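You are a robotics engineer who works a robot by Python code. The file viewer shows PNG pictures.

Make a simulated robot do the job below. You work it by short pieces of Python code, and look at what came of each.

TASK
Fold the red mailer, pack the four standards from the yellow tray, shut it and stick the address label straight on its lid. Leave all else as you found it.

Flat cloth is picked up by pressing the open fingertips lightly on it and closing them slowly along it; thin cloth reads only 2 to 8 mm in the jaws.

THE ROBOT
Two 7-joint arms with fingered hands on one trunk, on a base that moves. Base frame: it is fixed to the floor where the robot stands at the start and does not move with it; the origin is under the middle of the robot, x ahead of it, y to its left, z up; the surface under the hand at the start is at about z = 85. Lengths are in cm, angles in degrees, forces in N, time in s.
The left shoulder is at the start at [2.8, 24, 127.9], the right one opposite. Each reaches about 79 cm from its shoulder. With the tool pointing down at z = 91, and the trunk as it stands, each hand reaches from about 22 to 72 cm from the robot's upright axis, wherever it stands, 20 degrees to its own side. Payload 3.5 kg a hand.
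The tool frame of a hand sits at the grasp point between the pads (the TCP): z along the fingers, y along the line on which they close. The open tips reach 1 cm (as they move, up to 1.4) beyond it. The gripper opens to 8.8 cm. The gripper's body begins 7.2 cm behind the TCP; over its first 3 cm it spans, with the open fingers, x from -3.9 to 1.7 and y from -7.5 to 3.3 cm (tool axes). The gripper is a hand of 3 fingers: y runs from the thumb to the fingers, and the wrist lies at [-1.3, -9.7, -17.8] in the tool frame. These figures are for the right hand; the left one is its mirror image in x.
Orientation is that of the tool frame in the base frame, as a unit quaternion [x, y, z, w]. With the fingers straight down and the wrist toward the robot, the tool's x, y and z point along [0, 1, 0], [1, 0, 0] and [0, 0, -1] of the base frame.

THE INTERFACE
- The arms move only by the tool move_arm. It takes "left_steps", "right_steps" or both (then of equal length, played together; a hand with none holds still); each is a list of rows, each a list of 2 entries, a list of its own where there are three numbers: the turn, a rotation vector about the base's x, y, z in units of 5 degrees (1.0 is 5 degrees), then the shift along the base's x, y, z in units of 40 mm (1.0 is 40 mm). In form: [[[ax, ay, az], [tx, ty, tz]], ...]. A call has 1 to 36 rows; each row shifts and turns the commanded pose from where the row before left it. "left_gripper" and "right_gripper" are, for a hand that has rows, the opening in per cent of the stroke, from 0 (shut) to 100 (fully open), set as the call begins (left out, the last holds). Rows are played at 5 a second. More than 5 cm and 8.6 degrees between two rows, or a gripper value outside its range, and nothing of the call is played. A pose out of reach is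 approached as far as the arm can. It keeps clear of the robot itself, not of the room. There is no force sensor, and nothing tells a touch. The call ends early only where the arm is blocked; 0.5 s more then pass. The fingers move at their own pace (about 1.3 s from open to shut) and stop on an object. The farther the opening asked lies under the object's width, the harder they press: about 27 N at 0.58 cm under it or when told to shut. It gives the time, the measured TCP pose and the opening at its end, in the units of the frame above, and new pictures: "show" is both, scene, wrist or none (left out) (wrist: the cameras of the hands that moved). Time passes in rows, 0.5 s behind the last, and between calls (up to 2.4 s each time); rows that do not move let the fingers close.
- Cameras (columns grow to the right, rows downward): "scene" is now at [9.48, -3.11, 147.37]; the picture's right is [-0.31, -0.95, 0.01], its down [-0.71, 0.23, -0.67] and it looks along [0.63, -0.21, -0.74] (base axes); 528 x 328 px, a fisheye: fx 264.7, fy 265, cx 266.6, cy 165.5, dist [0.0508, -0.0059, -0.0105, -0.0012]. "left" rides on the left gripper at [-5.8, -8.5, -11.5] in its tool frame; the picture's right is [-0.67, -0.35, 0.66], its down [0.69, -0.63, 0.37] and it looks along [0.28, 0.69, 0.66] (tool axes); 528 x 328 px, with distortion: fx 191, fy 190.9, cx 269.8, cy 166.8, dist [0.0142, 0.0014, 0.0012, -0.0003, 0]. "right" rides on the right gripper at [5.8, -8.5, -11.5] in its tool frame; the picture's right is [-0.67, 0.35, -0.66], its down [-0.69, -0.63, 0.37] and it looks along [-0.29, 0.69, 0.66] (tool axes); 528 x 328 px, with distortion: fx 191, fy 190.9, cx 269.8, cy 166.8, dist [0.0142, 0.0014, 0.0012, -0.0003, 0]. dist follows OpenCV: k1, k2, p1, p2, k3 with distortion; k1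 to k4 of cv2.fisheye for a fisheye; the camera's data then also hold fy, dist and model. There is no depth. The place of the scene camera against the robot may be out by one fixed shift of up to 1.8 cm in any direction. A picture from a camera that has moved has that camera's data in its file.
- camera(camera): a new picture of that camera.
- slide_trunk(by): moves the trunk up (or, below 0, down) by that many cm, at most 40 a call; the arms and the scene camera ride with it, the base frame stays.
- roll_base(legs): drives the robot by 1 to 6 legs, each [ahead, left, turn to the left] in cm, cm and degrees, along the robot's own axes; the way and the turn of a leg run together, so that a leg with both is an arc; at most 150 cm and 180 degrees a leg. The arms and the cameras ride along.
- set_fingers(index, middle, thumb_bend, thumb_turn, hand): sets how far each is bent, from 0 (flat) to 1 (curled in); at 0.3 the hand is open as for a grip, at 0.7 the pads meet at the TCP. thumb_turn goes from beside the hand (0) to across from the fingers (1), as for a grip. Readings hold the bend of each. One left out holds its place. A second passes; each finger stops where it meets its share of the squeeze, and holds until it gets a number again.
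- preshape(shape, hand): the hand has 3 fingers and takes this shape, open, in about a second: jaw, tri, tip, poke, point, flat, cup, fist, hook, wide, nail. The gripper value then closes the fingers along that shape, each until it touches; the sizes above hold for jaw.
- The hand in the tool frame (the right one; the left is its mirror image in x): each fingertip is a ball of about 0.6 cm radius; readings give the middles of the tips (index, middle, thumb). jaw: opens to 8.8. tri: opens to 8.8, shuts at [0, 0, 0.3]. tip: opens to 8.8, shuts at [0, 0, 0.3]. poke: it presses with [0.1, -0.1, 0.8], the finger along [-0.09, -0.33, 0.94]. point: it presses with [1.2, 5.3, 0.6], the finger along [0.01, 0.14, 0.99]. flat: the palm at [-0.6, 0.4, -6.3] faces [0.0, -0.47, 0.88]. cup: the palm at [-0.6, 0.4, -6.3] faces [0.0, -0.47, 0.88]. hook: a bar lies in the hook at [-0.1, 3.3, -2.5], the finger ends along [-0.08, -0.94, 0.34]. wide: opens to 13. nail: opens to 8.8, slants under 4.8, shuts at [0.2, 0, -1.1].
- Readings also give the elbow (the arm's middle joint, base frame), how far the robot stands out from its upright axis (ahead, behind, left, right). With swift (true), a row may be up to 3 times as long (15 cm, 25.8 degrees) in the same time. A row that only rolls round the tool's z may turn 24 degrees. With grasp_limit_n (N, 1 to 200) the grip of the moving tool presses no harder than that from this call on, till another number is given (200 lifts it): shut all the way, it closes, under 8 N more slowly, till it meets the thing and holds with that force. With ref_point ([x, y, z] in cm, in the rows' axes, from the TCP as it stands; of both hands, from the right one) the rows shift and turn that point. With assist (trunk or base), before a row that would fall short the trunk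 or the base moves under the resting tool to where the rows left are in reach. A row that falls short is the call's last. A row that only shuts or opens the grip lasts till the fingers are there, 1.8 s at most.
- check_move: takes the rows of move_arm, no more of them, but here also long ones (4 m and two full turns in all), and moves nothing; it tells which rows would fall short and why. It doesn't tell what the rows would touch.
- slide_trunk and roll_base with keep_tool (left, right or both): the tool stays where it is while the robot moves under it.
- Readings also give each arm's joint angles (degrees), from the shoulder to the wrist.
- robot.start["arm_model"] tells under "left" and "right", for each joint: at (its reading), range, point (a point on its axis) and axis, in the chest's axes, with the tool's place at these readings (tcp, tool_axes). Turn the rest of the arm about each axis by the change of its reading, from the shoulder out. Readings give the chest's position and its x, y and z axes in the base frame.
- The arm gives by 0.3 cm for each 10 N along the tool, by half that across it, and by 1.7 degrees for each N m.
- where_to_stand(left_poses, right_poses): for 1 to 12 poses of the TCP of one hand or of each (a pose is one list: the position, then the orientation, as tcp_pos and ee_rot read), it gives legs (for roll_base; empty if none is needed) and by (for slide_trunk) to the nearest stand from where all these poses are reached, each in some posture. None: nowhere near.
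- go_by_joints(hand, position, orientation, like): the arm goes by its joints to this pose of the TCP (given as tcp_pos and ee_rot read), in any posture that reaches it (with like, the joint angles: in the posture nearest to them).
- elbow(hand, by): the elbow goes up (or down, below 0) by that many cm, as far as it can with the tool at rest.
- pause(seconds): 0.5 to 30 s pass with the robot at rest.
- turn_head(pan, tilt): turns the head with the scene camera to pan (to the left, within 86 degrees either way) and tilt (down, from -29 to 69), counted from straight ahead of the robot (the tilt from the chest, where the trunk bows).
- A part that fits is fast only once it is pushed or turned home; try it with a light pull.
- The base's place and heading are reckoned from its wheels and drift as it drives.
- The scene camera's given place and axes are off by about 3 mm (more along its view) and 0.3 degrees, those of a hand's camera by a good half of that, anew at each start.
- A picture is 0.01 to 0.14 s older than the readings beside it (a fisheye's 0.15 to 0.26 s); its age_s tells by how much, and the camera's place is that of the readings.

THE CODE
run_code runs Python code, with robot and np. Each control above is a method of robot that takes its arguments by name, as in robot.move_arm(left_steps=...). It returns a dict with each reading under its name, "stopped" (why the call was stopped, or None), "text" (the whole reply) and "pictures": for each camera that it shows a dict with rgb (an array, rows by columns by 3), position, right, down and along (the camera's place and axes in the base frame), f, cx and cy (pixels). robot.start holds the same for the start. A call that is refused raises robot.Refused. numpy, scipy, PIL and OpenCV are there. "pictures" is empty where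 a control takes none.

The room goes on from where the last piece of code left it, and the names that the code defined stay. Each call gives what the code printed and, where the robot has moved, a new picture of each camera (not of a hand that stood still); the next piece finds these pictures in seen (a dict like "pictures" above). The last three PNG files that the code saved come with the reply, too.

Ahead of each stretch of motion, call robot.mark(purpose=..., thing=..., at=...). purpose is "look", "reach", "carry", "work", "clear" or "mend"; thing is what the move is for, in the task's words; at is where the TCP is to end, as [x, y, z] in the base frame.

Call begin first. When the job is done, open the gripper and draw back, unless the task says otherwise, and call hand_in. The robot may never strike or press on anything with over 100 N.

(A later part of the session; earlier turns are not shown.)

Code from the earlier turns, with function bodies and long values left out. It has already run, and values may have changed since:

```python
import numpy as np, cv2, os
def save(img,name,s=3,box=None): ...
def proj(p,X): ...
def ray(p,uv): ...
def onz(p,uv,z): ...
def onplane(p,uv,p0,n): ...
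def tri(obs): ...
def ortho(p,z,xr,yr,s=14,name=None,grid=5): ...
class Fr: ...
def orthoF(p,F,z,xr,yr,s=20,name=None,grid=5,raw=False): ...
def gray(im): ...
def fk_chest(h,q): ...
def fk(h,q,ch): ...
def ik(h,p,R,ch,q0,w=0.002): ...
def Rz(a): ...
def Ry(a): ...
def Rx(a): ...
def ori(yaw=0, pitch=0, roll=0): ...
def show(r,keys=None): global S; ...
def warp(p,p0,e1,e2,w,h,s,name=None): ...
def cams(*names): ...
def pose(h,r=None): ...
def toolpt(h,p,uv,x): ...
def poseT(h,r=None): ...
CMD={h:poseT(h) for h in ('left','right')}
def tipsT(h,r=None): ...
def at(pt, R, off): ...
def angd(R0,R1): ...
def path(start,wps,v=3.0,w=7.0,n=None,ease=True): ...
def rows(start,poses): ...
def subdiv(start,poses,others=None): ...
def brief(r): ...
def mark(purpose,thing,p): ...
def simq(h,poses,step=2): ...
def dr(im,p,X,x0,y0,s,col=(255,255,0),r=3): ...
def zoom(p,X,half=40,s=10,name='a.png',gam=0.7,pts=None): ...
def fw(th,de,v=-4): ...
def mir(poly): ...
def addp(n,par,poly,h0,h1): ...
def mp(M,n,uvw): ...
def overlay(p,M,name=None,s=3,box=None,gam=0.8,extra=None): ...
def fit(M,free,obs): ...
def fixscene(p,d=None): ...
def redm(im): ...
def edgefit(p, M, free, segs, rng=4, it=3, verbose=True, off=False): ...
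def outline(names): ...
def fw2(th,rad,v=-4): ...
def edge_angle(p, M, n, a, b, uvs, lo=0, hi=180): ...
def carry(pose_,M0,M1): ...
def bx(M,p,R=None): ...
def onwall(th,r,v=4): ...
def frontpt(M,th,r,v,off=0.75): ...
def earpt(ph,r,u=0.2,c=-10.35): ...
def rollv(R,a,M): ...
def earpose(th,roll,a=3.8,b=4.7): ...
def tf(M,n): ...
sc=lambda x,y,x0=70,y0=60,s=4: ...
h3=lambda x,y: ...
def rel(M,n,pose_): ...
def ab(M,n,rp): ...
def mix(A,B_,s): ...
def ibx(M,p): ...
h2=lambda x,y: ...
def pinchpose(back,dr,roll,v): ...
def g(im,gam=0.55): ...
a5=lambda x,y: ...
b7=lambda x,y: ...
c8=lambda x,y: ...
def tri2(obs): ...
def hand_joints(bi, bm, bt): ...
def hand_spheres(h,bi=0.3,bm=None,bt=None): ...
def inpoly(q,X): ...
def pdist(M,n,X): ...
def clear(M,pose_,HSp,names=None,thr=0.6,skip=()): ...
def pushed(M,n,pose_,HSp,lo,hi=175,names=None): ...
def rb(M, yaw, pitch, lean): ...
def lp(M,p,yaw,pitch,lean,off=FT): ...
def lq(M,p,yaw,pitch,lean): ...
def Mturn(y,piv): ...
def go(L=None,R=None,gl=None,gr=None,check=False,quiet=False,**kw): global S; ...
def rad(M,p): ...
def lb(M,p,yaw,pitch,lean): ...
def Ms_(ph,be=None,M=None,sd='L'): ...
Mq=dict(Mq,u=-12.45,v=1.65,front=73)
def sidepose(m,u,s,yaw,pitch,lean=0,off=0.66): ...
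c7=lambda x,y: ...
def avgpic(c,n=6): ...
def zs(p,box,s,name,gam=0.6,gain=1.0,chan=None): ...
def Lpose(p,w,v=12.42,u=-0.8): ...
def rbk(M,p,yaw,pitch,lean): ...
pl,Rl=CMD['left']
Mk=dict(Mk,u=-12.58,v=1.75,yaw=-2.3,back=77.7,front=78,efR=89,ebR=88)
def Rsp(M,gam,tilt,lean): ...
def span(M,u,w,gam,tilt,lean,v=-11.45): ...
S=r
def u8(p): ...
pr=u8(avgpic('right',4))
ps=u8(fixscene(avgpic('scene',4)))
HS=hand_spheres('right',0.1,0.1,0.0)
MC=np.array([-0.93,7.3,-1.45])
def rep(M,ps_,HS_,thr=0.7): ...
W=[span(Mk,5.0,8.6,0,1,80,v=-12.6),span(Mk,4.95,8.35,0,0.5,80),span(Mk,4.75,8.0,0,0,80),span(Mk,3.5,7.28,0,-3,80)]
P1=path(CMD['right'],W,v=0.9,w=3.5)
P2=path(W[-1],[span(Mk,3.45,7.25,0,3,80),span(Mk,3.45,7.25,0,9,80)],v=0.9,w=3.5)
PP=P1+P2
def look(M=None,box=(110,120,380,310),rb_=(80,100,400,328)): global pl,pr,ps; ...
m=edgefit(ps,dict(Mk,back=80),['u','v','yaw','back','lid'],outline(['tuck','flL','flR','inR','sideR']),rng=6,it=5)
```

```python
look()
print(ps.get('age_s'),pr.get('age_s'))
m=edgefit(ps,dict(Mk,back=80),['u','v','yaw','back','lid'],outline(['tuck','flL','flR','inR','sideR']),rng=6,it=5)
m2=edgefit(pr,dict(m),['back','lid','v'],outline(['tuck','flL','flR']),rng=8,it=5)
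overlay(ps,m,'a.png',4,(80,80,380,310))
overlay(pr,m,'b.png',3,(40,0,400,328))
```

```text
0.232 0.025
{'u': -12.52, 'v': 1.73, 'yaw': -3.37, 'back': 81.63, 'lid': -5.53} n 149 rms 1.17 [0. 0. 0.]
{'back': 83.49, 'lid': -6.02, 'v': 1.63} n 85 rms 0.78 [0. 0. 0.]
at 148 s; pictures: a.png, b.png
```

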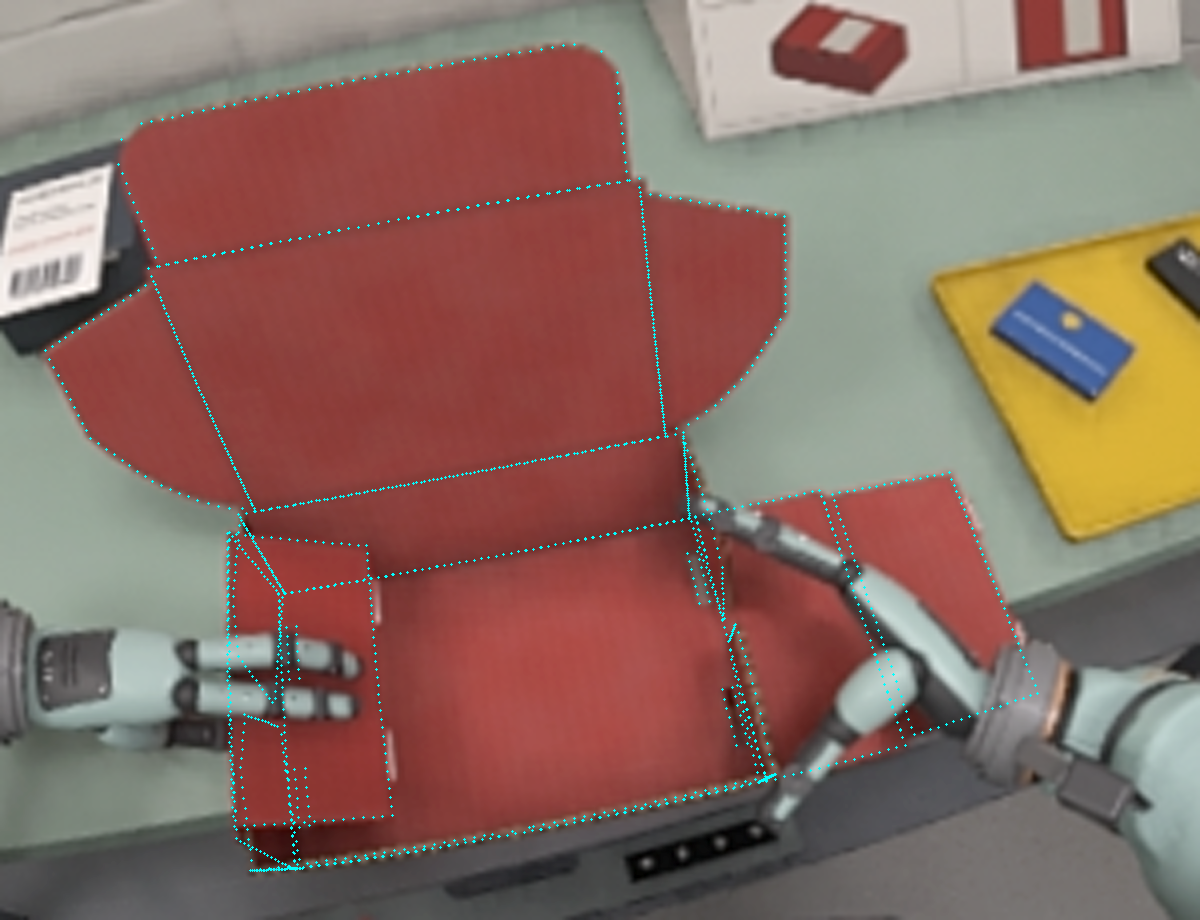

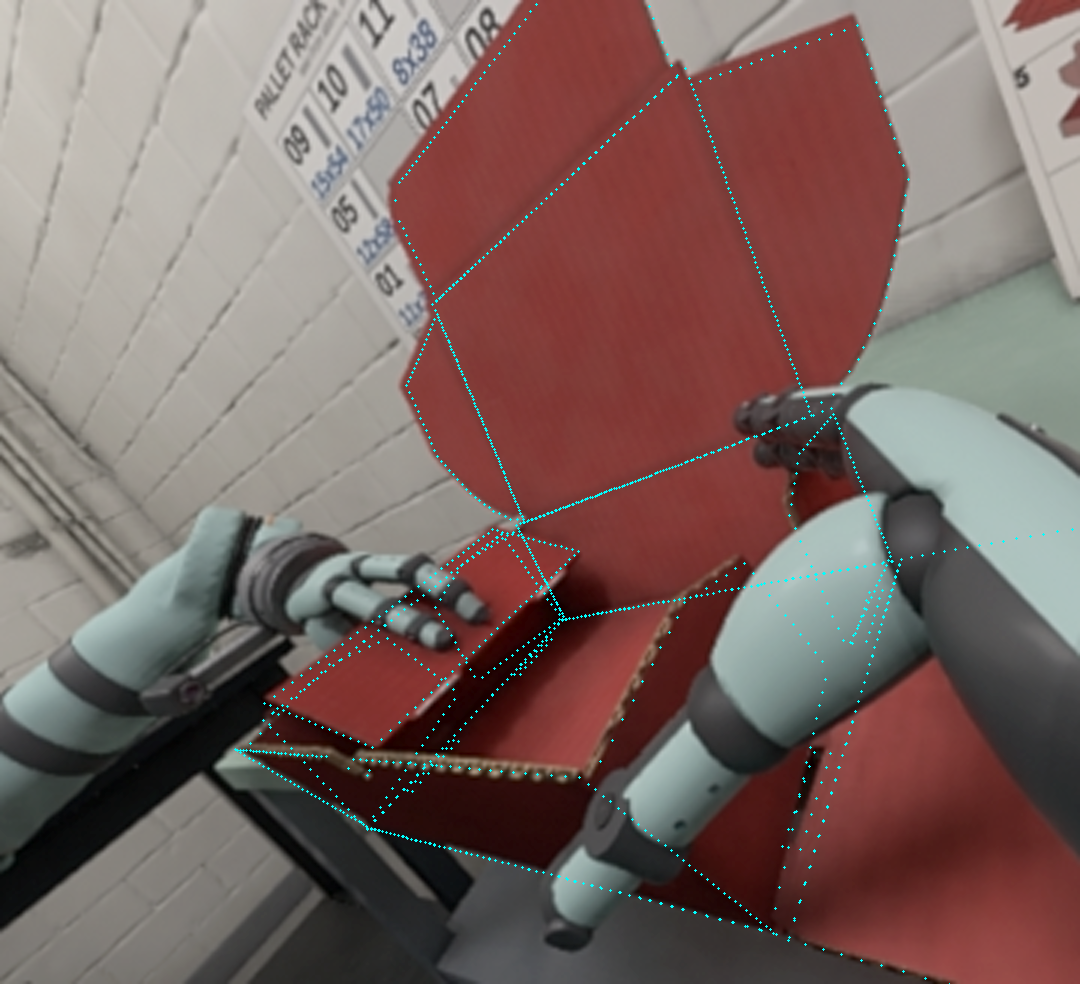

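```python
r=robot.pause(seconds=1.5); S=r; brief(r); print(r['right_fingertips'])
look()
m=edgefit(ps,dict(m,back=83),['u','v','yaw','back','lid'],outline(['tuck','flL','flR','inR','sideR']),rng=8,it=5)
m2=edgefit(pr,dict(m),['back','lid','v'],outline(['tuck','flL','flR']),rng=8,it=5)
overlay(ps,m,'a.png',4,(80,80,380,310))
overlay(pr,m,'b.png',3,(40,0,400,328))
zs(pr,(250,100,400,220),8,'c.png',0.5)
```

```text
t 149.9 stopped: None
left tcp [-12.58  13.02   2.97] err [ 0.07 -0.19  0.59] ang 0.3 gap 4.97 q [ 11.  40. -15. 115. 125. -84. -41.]
    tips [[-13.78, 8.25, 5.84], [-11.93, 7.92, 5.84], [-13.13, 13.76, 2.67]] bend [0.24, 0.25, 0.62, 0.98]
right tcp [-16.92  -8.04   6.94] err [-0.09 -0.09  0.18] ang 0.8 gap 12.22 q [-26.  13. -10. 132.  99. -48.  13.]
    tips [[-10.07, -9.25, 9.08], [-9.22, -8.91, 7.51], [-23.18, -8.41, 5.25]] bend [0.09, 0.1, 0.01, 1.0]
[[0.78, 7.16, -1.05], [-0.82, 7.72, -0.39], [-0.72, -6.43, -0.54]]
{'u': -12.5, 'v': 1.72, 'yaw': -3.37, 'back': 82.96, 'lid': -5.5} n 149 rms 1.48 [0. 0. 0.]
{'back': 83.71, 'lid': -6.13, 'v': 1.62} n 85 rms 0.78 [0. 0. 0.]
at 150 s; pictures: scene, a.png, b.png, c.png
```

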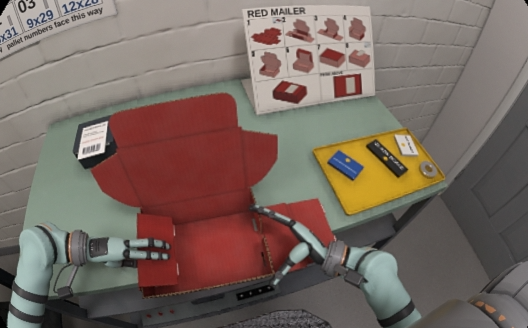

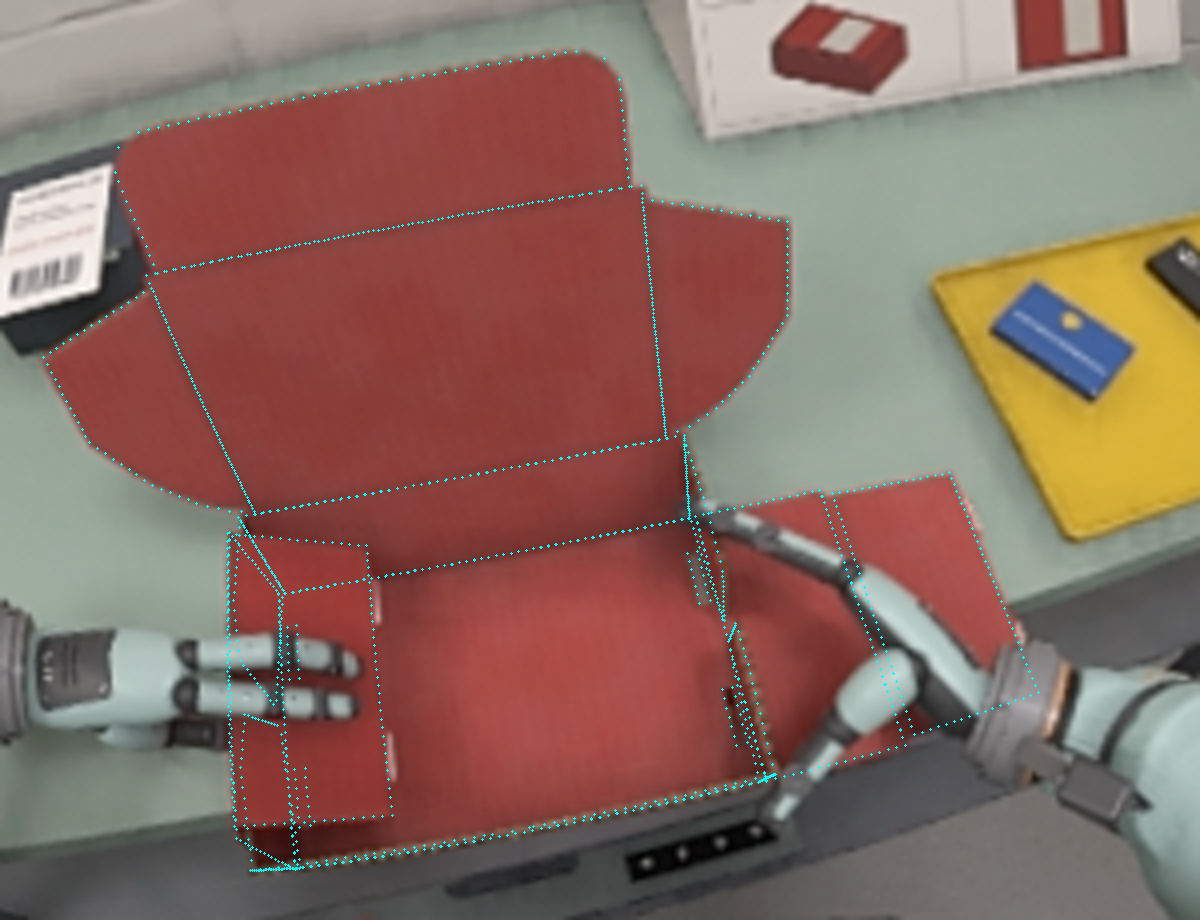

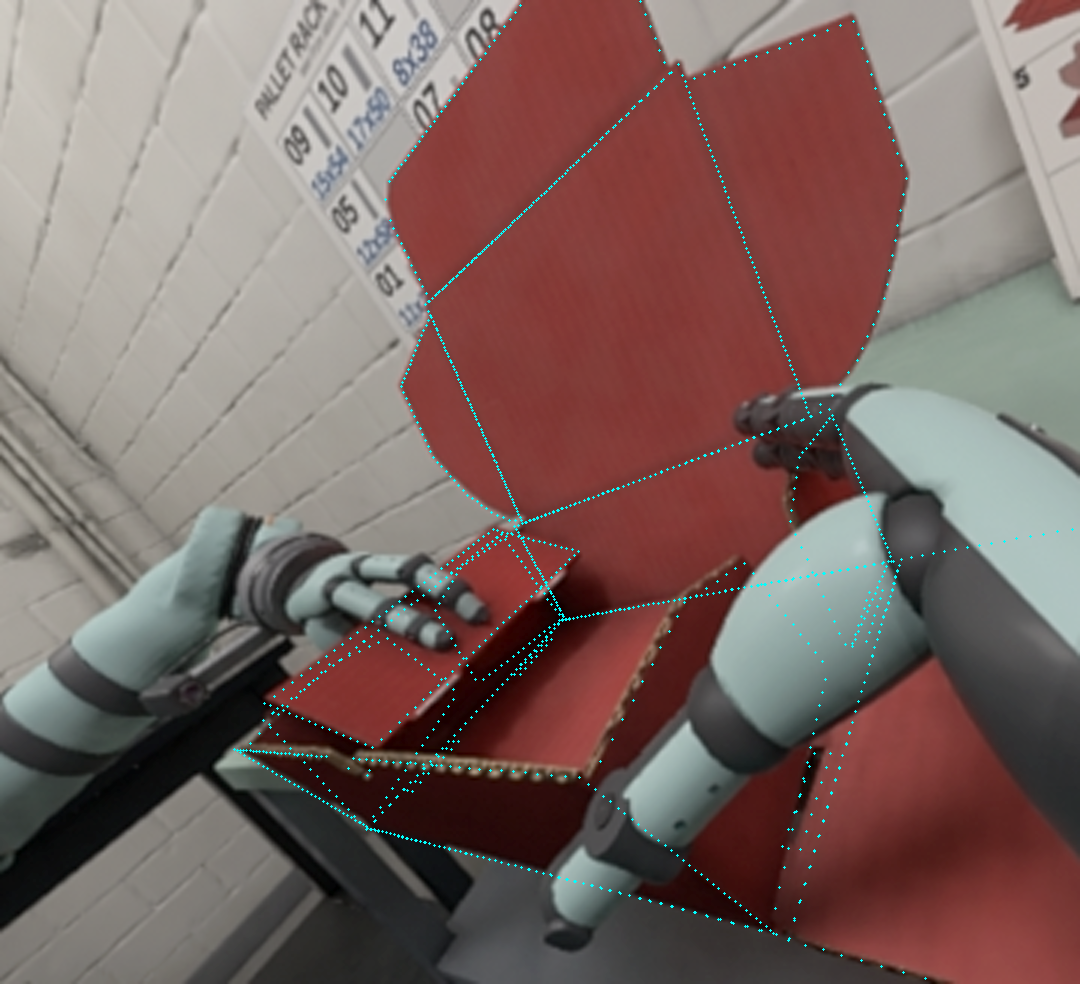

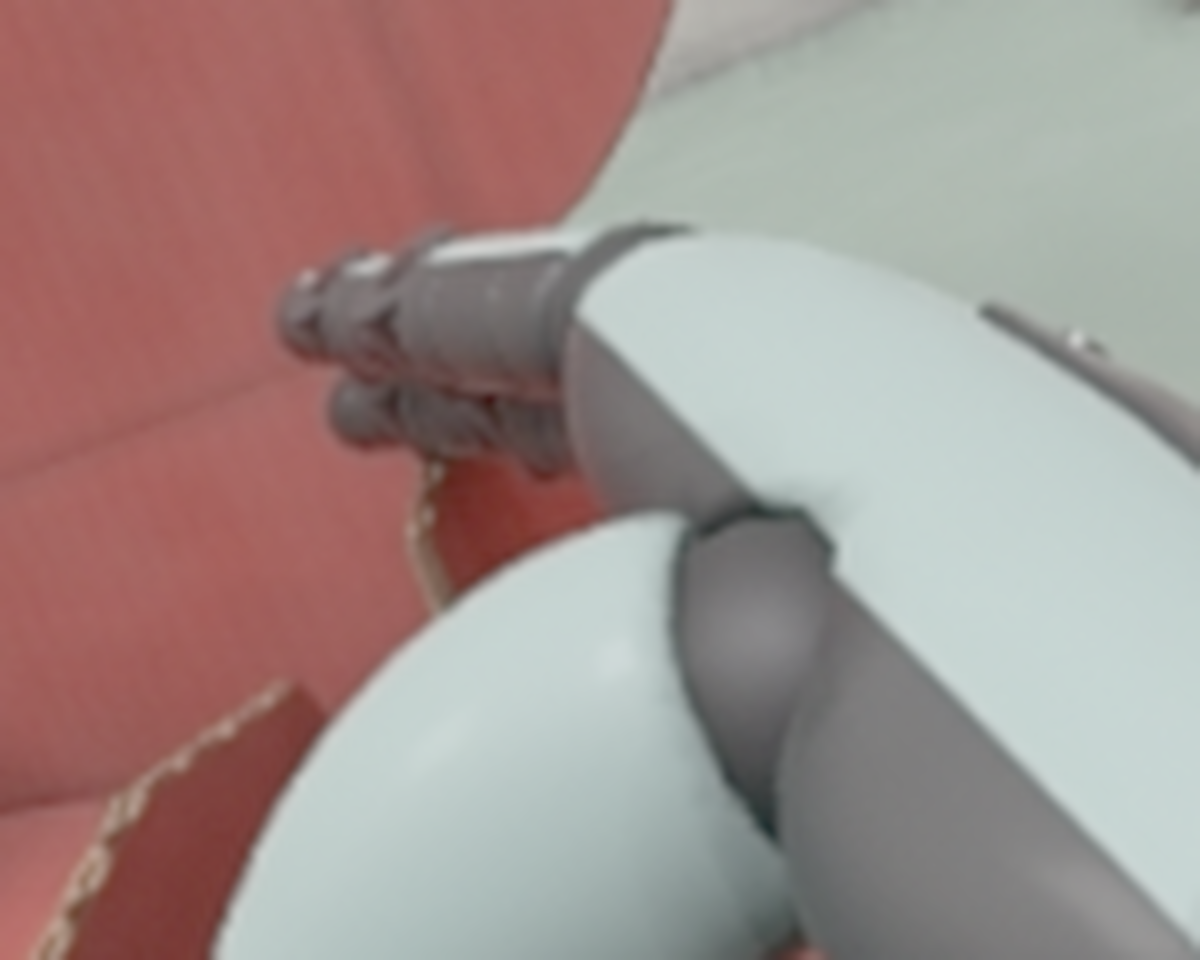

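```python
Mk=dict(m,back=83.5,lid=-5.8)
tgt=(CMD['right'][0]+Rz(Mk['yaw'])@np.array([-0.35,0,-0.5]),CMD['right'][1])
mark('work','red mailer: hold front and back walls upright',tgt[0])
r=robot.set_fingers(thumb_bend=0.34,hand='right'); S=r; print(r['right_bend'],r['right_fingertips'])
r=go(R=path(CMD['right'],[tgt],n=4)+[tgt]*2)
print(r['right_fingertips'])
look()
m=edgefit(ps,dict(Mk,back=88),['u','v','yaw','back','lid'],outline(['tuck','flL','flR','inR','sideR']),rng=8,it=5)
m2=edgefit(pr,dict(m),['back','lid','v'],outline(['tuck','flL','flR']),rng=8,it=5)
m['front']=88
overlay(ps,m,'a.png',4,(80,80,380,310))
overlay(pr,m,'b.png',3,(40,0,400,328))
overlay(pl,m,'c.png',4,(150,40,420,300))
```

```text
[0.09, 0.11, 0.33, 1.0] [[0.78, 7.16, -1.05], [-1.24, 7.59, -0.27], [-0.42, -3.21, 0.46]]
t 152.4 stopped: None
left tcp [-12.5   13.03   2.97] err [ 0.15 -0.18  0.59] ang 0.6 gap 4.94 q [ 11.  40. -15. 115. 125. -84. -41.]
    tips [[-13.47, 8.31, 5.84], [-11.72, 8.03, 5.72], [-13.15, 13.81, 2.68]] bend [0.24, 0.25, 0.62, 0.97]
right tcp [-17.22  -8.08   6.47] err [-0.04 -0.15  0.21] ang 0.2 gap 10.43 q [-27.  13. -10. 131. 100. -48.  12.]
    tips [[-10.35, -9.27, 8.53], [-9.57, -8.88, 6.5], [-21.68, -7.84, 5.17]] bend [0.09, 0.11, 0.33, 1.0]
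[[0.78, 7.16, -1.05], [-1.24, 7.59, -0.27], [-0.57, -4.61, 0.15]]
{'u': -10.9, 'v': 1.91, 'yaw': 6.03, 'back': 80.38, 'lid': -4.96} n 162 rms 0.92 [0. 0. 0.]
{'back': 81.9, 'lid': -6.16, 'v': 1.81} n 92 rms 0.59 [0. 0. 0.]
at 152 s; pictures: scene, right, a.png, b.png, c.png
```

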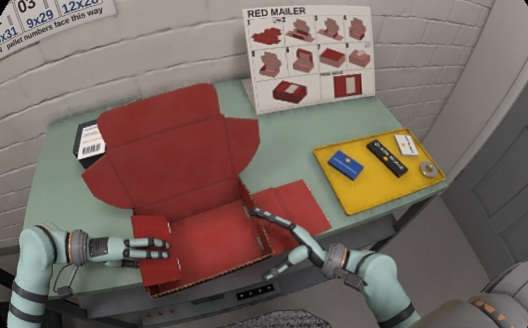

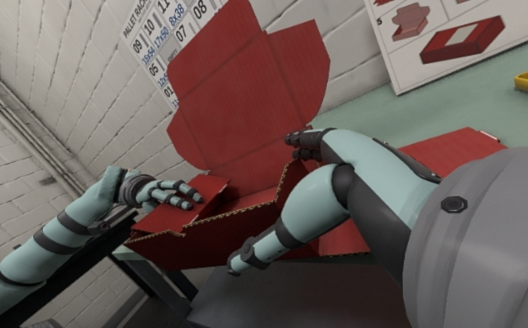

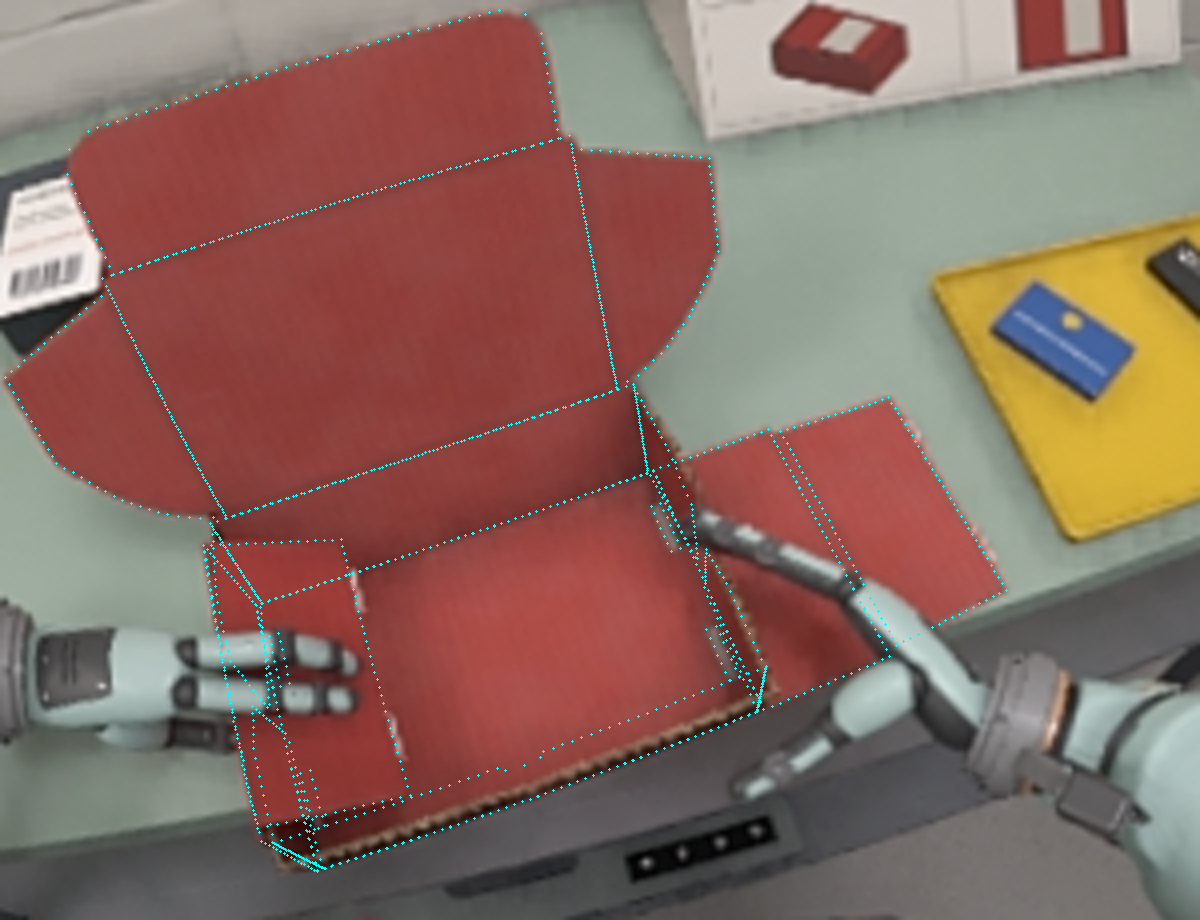

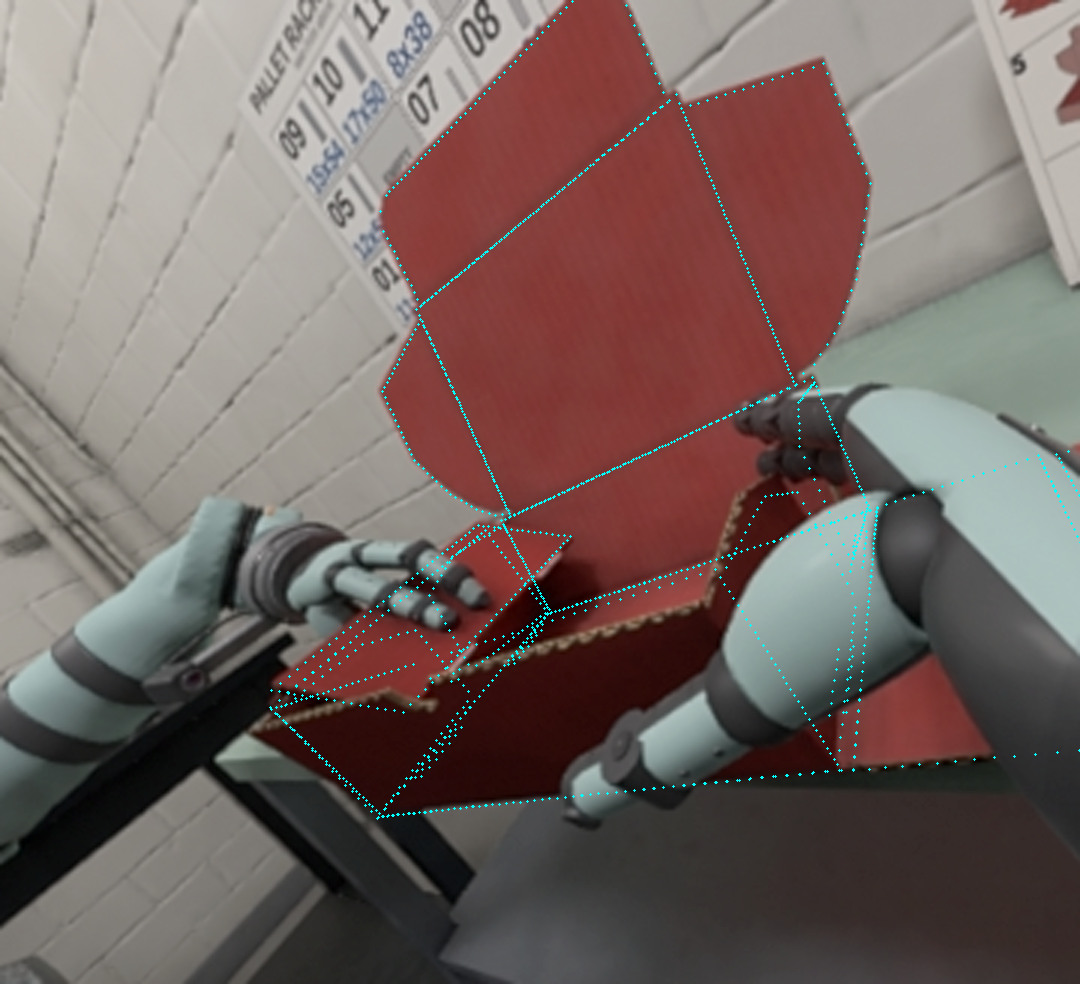

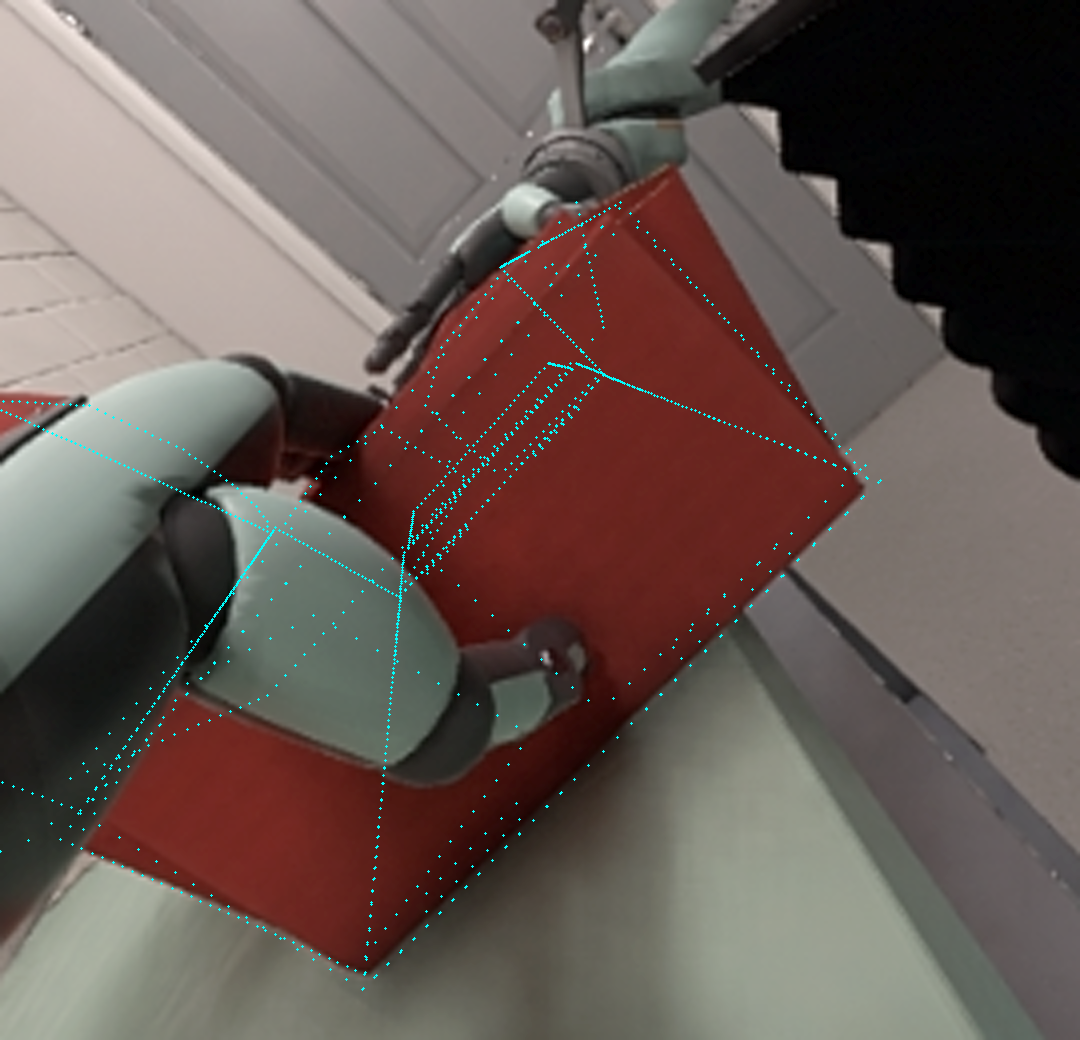

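```python
look()
m=edgefit(ps,dict(m,front=79),['u','v','yaw','back','lid'],outline(['tuck','flL','flR','inR','sideR']),rng=5,it=5)
m2=edgefit(pr,dict(m),['back','lid','v'],outline(['tuck','flL','flR']),rng=5,it=5)
m3=edgefit(pl,dict(m),['v','u'],[('sideL',(-7.5,11.65),(7.5,11.65)),('sideL',(7.55,11.65),(7.55,18.75))],rng=7,it=4)
Mk=dict(m,v=1.72,back=81.3,lid=-5.7)
overlay(ps,Mk,'a.png',6,(200,160,340,310))
overlay(pr,Mk,'b.png',4,(100,140,380,328))
print([ibx(Mk,t).round(2) for t in tipsT('left')],[ibx(Mk,t).round(2) for t in tipsT('right')])
```

```text
{'u': -10.89, 'v': 1.91, 'yaw': 6.02, 'back': 80.37, 'lid': -4.96} n 167 rms 1.00 [0. 0. 0.]
{'back': 82.0, 'lid': -6.28, 'v': 1.81} n 92 rms 0.59 [0. 0. 0.]
{'v': 1.83, 'u': -10.77} n 28 rms 1.53 [0. 0. 0.]
[array([-1.87,  6.82,  5.84]), array([-0.16,  6.36,  5.72]), array([-0.98, 12.26,  2.68])] [array([ -0.61, -10.99,   8.53]), array([  0.2 , -10.68,   6.5 ]), array([-11.73,  -8.37,   5.17])]
at 152 s; pictures: a.png, b.png
```

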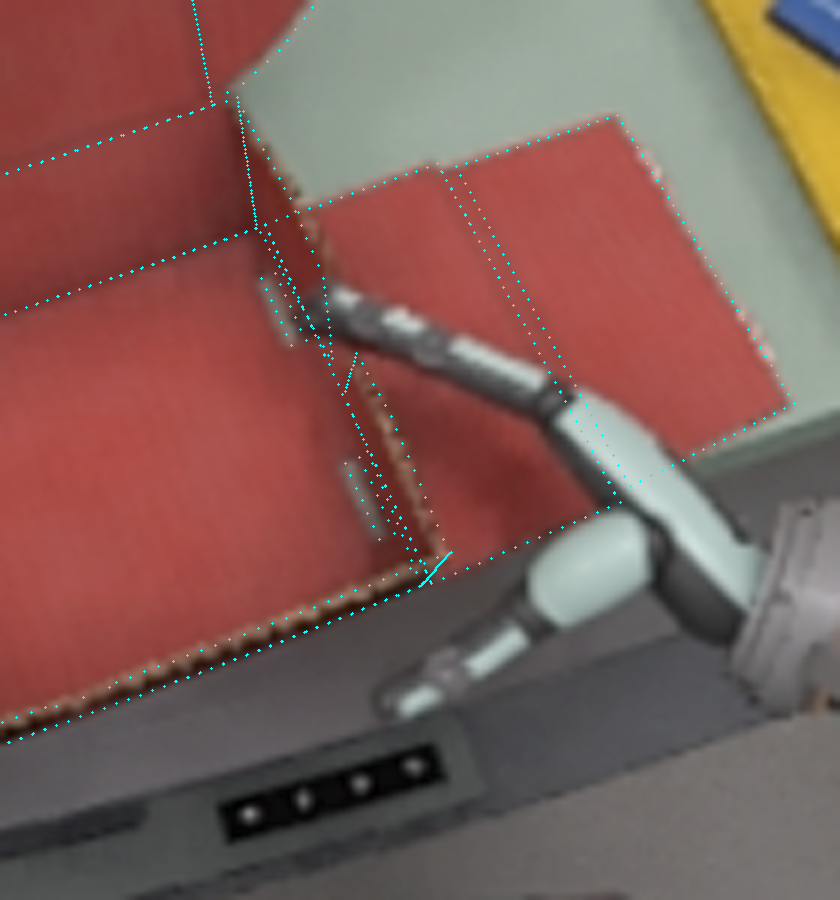

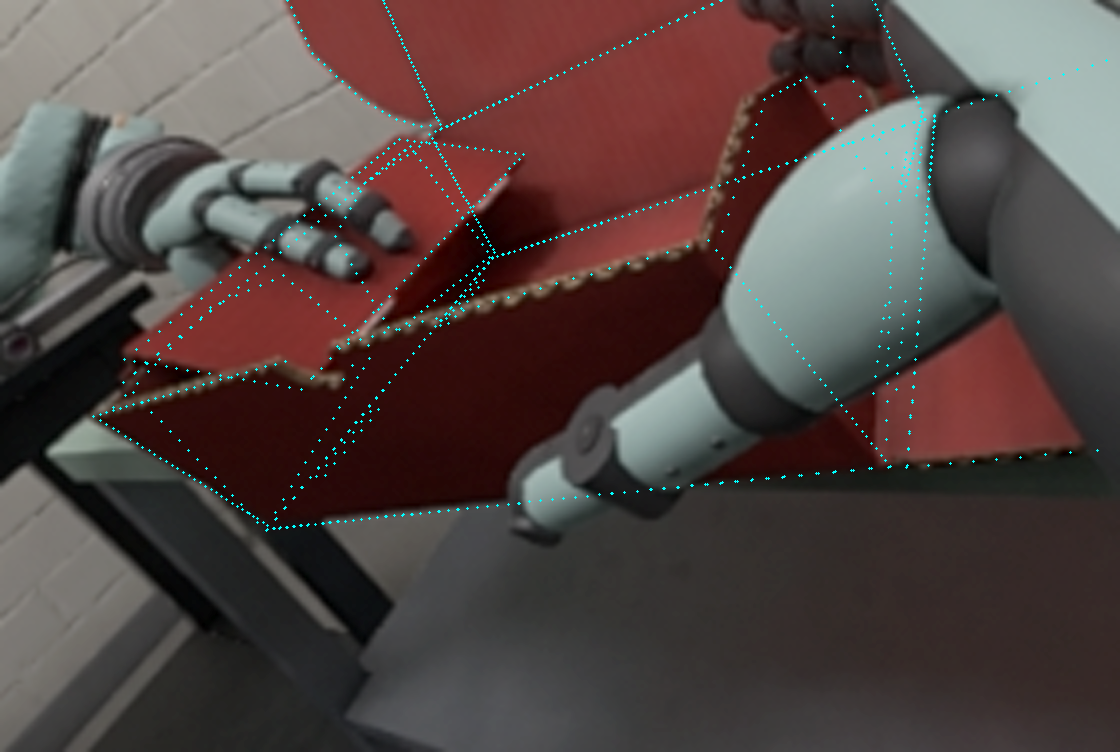

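```python
Mk.update(v=1.83,ebR=84,front=79)
c=CMD['right']
W=[(c[0]+np.array([0.3,0,1.5]),c[1]),span(Mk,2.6,8.9,-4,3,80,v=-11.7),span(Mk,4.55,8.55,0,0,80,v=-11.65)]
P1=path(c,W,v=1.3,w=4)
W2=[span(Mk,4.5,7.55,0,-3,80,v=-11.65),span(Mk,3.3,6.85,0,-4,80,v=-11.6)]
P2=path(W[-1],W2,n=12,ease=False)
P3=path(W2[-1],[span(Mk,3.28,6.85,0,2,80,v=-11.6),span(Mk,3.28,6.85,0,8,80,v=-11.6)],n=4)
PP=P1+P2+P3
for i,q in enumerate(PP): print(i,ibx(Mk,q[0]+q[1]@MC).round(2),ibx(Mk,q[0]+q[1]@np.array([-.72,-6.43,-.54])).round(2),clear(Mk,q,HS,thr=0.3,skip=('ebR',) if i>len(P1) else ()))
r=go(R=PP,check=True)
```

```text
0 [ -0.19 -11.68   7.56] [-13.48  -8.8    5.47] []
1 [  0.14 -11.67   8.36] [-13.19  -8.87   6.39] []
2 [  1.31 -11.65   8.86] [-12.2   -9.32   7.57] []
3 [  2.72 -11.69   8.88] [-10.91  -9.87   8.25] []
4 [  3.77 -11.66   8.69] [ -9.93 -10.35   8.46] []
5 [  4.55 -11.65   8.55] [ -9.18 -10.72   8.6 ] []
6 [  4.54 -11.65   8.38] [ -9.19 -10.72   8.55] []
7 [  4.54 -11.65   8.21] [ -9.19 -10.72   8.5 ] []
8 [  4.53 -11.65   8.04] [ -9.2  -10.72   8.45] []
9 [  4.52 -11.65   7.87] [ -9.2  -10.72   8.4 ] []
10 [  4.51 -11.65   7.7 ] [ -9.2  -10.72   8.36] []
11 [  4.5  -11.65   7.54] [ -9.21 -10.72   8.31] []
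12 [  4.44 -11.65   7.42] [ -9.26 -10.72   8.23] []
13 [  4.31 -11.64   7.31] [ -9.39 -10.71   8.15] []
14 [  4.11 -11.63   7.19] [ -9.59 -10.7    8.08] []
15 [  3.87 -11.62   7.07] [ -9.83 -10.69   8.  ] []
16 [  3.59 -11.61   6.96] [-10.1  -10.68   7.93] []
17 [  3.3  -11.6    6.85] [-10.39 -10.67   7.86] []
18 [  3.29 -11.6    6.85] [-10.44 -10.67   7.3 ] []
19 [  3.28 -11.6    6.85] [-10.44 -10.67   6.42] []
20 [  3.29 -11.6    6.85] [-10.38 -10.67   5.54] []
21 [  3.28 -11.6    6.85] [-10.32 -10.67   4.99] []
right 22 rows; max step 1.4 cm 3.7 deg
every row is in reach
right fingertips at the last pose, as now bent (base frame): [[43.8, -38.6, 93.7], [44.6, -38.3, 91.6], [32.8, -35.4, 90.4]]
at 152 s; pictures: scene
```

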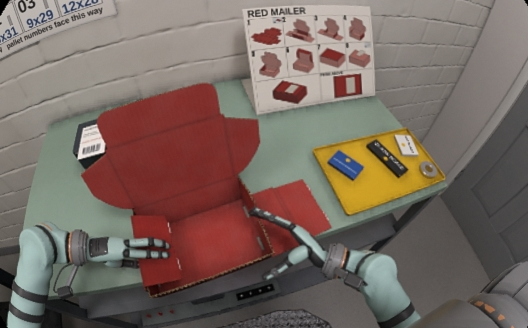

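```python
mark('mend','red mailer: take the wall hold again',PP[-1][0])
r=robot.set_fingers(thumb_bend=0.0,middle=0.1,hand='right'); S=r; print(r['right_bend'],r['right_fingertips'])
r=go(R=PP+[PP[-1]]*2)
print(r['right_fingertips'])
def refit(M,rng=8,**kw):
    look()
    m=edgefit(ps,dict(M,**kw),['u','v','yaw','back','lid'],outline(['tuck','flL','flR','inR','sideR']),rng=rng,it=5)
    m2=edgefit(pr,dict(m),['back','lid','v'],outline(['tuck','flL','flR']),rng=8,it=5)
    return m,m2
m,m2=refit(Mk,back=89)
overlay(ps,m,'a.png',4,(80,80,380,310))
overlay(pr,m,'b.png',3,(40,0,400,328))
```

```text
[0.09, 0.1, 0.06, 1.0] [[0.78, 7.16, -1.05], [-0.91, 7.7, -0.62], [-0.82, -6.28, -0.54]]
t 158.6 stopped: None
left tcp [-12.51  13.01   2.97] err [ 0.15 -0.2   0.59] ang 0.6 gap 4.93 q [ 11.  40. -15. 115. 125. -84. -41.]
    tips [[-13.47, 8.3, 5.84], [-11.79, 7.99, 5.78], [-13.16, 13.8, 2.68]] bend [0.25, 0.25, 0.62, 0.97]
right tcp [-13.81  -8.69   6.74] err [ 0.05 -0.14  0.25] ang 0.6 gap 12.1 q [-15.  19.  -8. 124. 106. -53.  19.]
    tips [[-6.81, -8.89, 8.74], [-6.04, -8.37, 7.34], [-19.86, -9.9, 5.15]] bend [0.09, 0.1, 0.06, 1.0]
[[0.78, 7.16, -1.05], [-0.63, 7.76, -0.36], [-0.75, -6.31, -0.48]]
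{'u': -10.99, 'v': 1.81, 'yaw': 6.04, 'back': 89.13, 'lid': -4.11} n 149 rms 1.37 [0. 0. 0.]
{'back': 88.72, 'lid': -2.08, 'v': 1.77} n 77 rms 1.16 [0. 0. 0.]
at 159 s; pictures: scene, right, a.png, b.png
```

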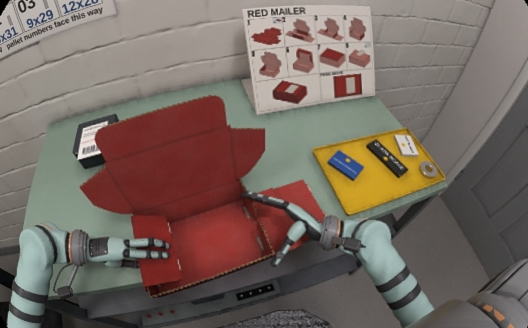

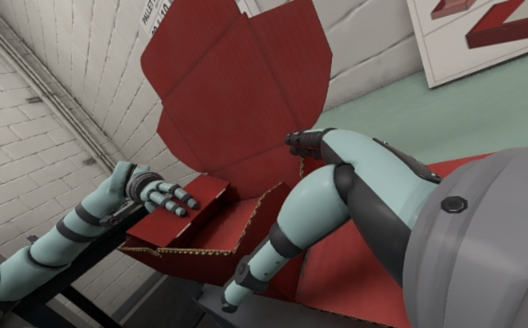

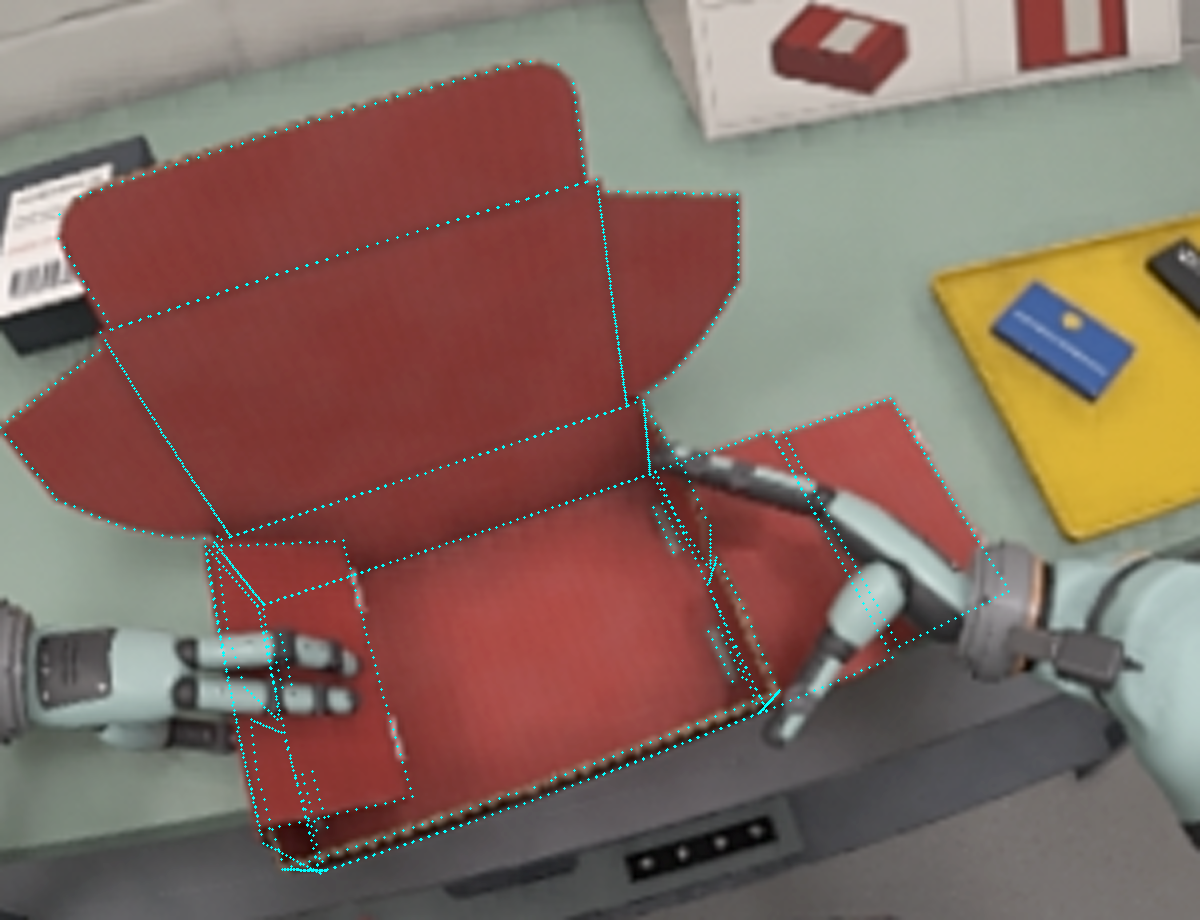

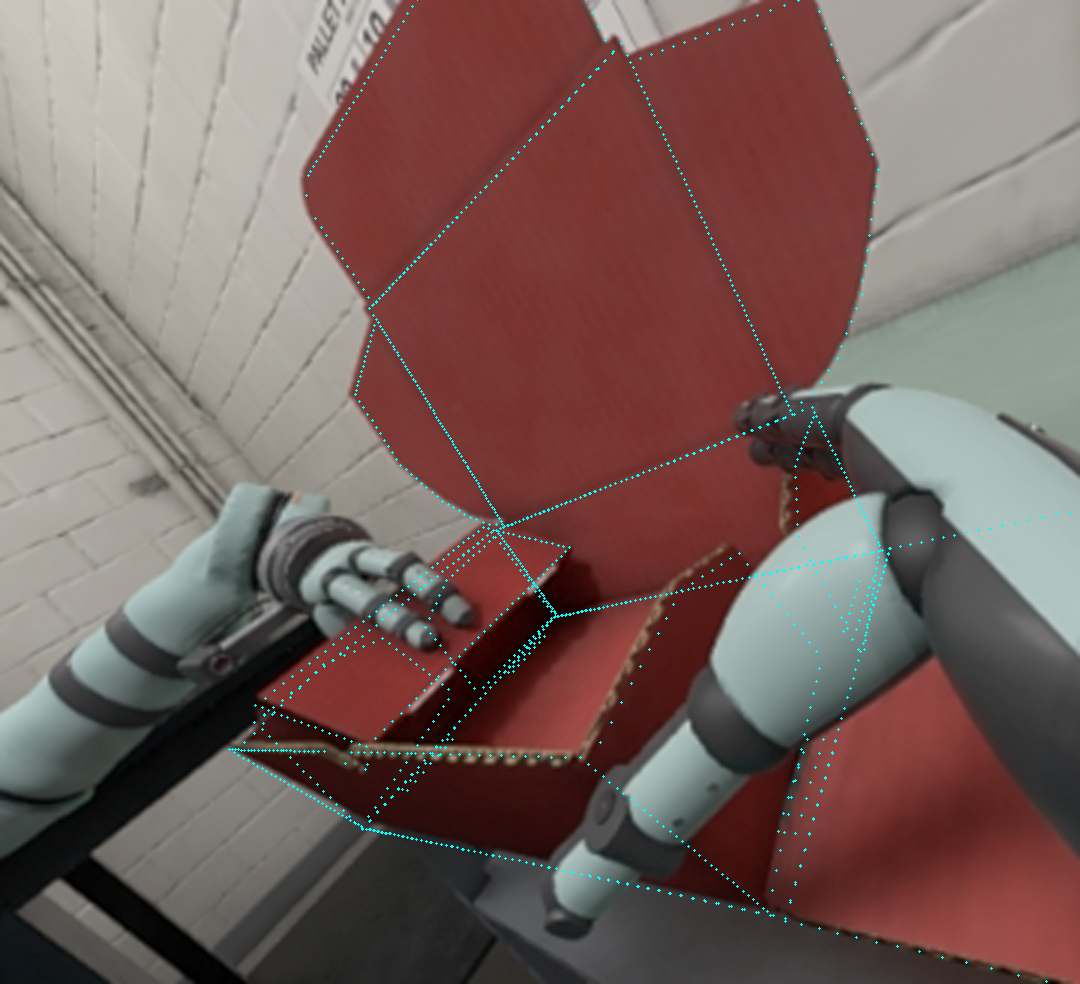

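```python
Mk=dict(m,back=89,lid=-3.2,v=1.8)
Mq=dict(Mq,u=Mk['u'],v=Mk['v'],yaw=Mk['yaw'])
tg=Lpose(30,2.3,v=12.5,u=-0.6)
print(CMD['left'][0],tg[0])
mark('work','red mailer: ease the left inner wall',tg[0])
c=CMD['left']
r=go(L=path(c,[(c[0]+np.array([0,0,0.6]),c[1]),tg],n=6)+[tg]*2)
print(r['left_fingertips'])
mark('work','red mailer: push the front wall upright',CMD['right'][0])
r=robot.set_fingers(thumb_bend=0.22,hand='right'); S=r; print(r['right_bend'],r['right_fingertips'])
m,m2=refit(Mk)
overlay(ps,m,'a.png',4,(80,80,380,310))
overlay(pr,m,'b.png',3,(40,0,400,328))
print([ibx(m,t).round(2) for t in tipsT('left')],[ibx(m,t).round(2) for t in tipsT('right')])
```

```text
[-12.65  13.21   2.38] [-12.69  13.1    3.33]
t 160.3 stopped: None
left tcp [-12.66  13.08   3.69] err [ 0.02 -0.02  0.36] ang 0.3 gap 4.39 q [  6.  39. -11. 121. 117. -78. -36.]
    tips [[-13.13, 8.41, 6.08], [-11.1, 8.27, 6.36], [-13.21, 13.67, 3.4]] bend [0.28, 0.25, 0.62, 0.99]
right tcp [-13.81  -8.68   6.73] err [ 0.05 -0.13  0.24] ang 0.6 gap 12.1 q [-15.  19.  -8. 124. 106. -53.  19.]
    tips [[-6.81, -8.88, 8.73], [-6.46, -8.17, 7.18], [-19.86, -9.89, 5.14]] bend [0.09, 0.12, 0.05, 1.0]
[[-0.96, 5.17, 0.24], [1.05, 5.62, 0.17], [-0.48, -0.7, -0.07]]
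[0.09, 0.13, 0.25, 1.0] [[0.78, 7.16, -1.05], [-0.83, 7.2, 0.03], [-0.69, -5.49, -0.06]]
{'u': -10.1, 'v': 1.74, 'yaw': 9.15, 'back': 81.11, 'lid': -6.51} n 158 rms 1.08 [0. 0. 0.]
{'back': 82.8, 'lid': -8.1, 'v': 1.8} n 86 rms 0.39 [0. 0. 0.]
[array([-1.79,  7.08,  6.03]), array([0.09, 6.58, 6.33]), array([-1.15, 12.25,  3.39])] [array([  1.5 , -10.88,   8.67]), array([  1.83, -10.11,   6.92]), array([-10.74,  -9.44,   5.32])]
at 162 s; pictures: scene, right, left, a.png, b.png
```

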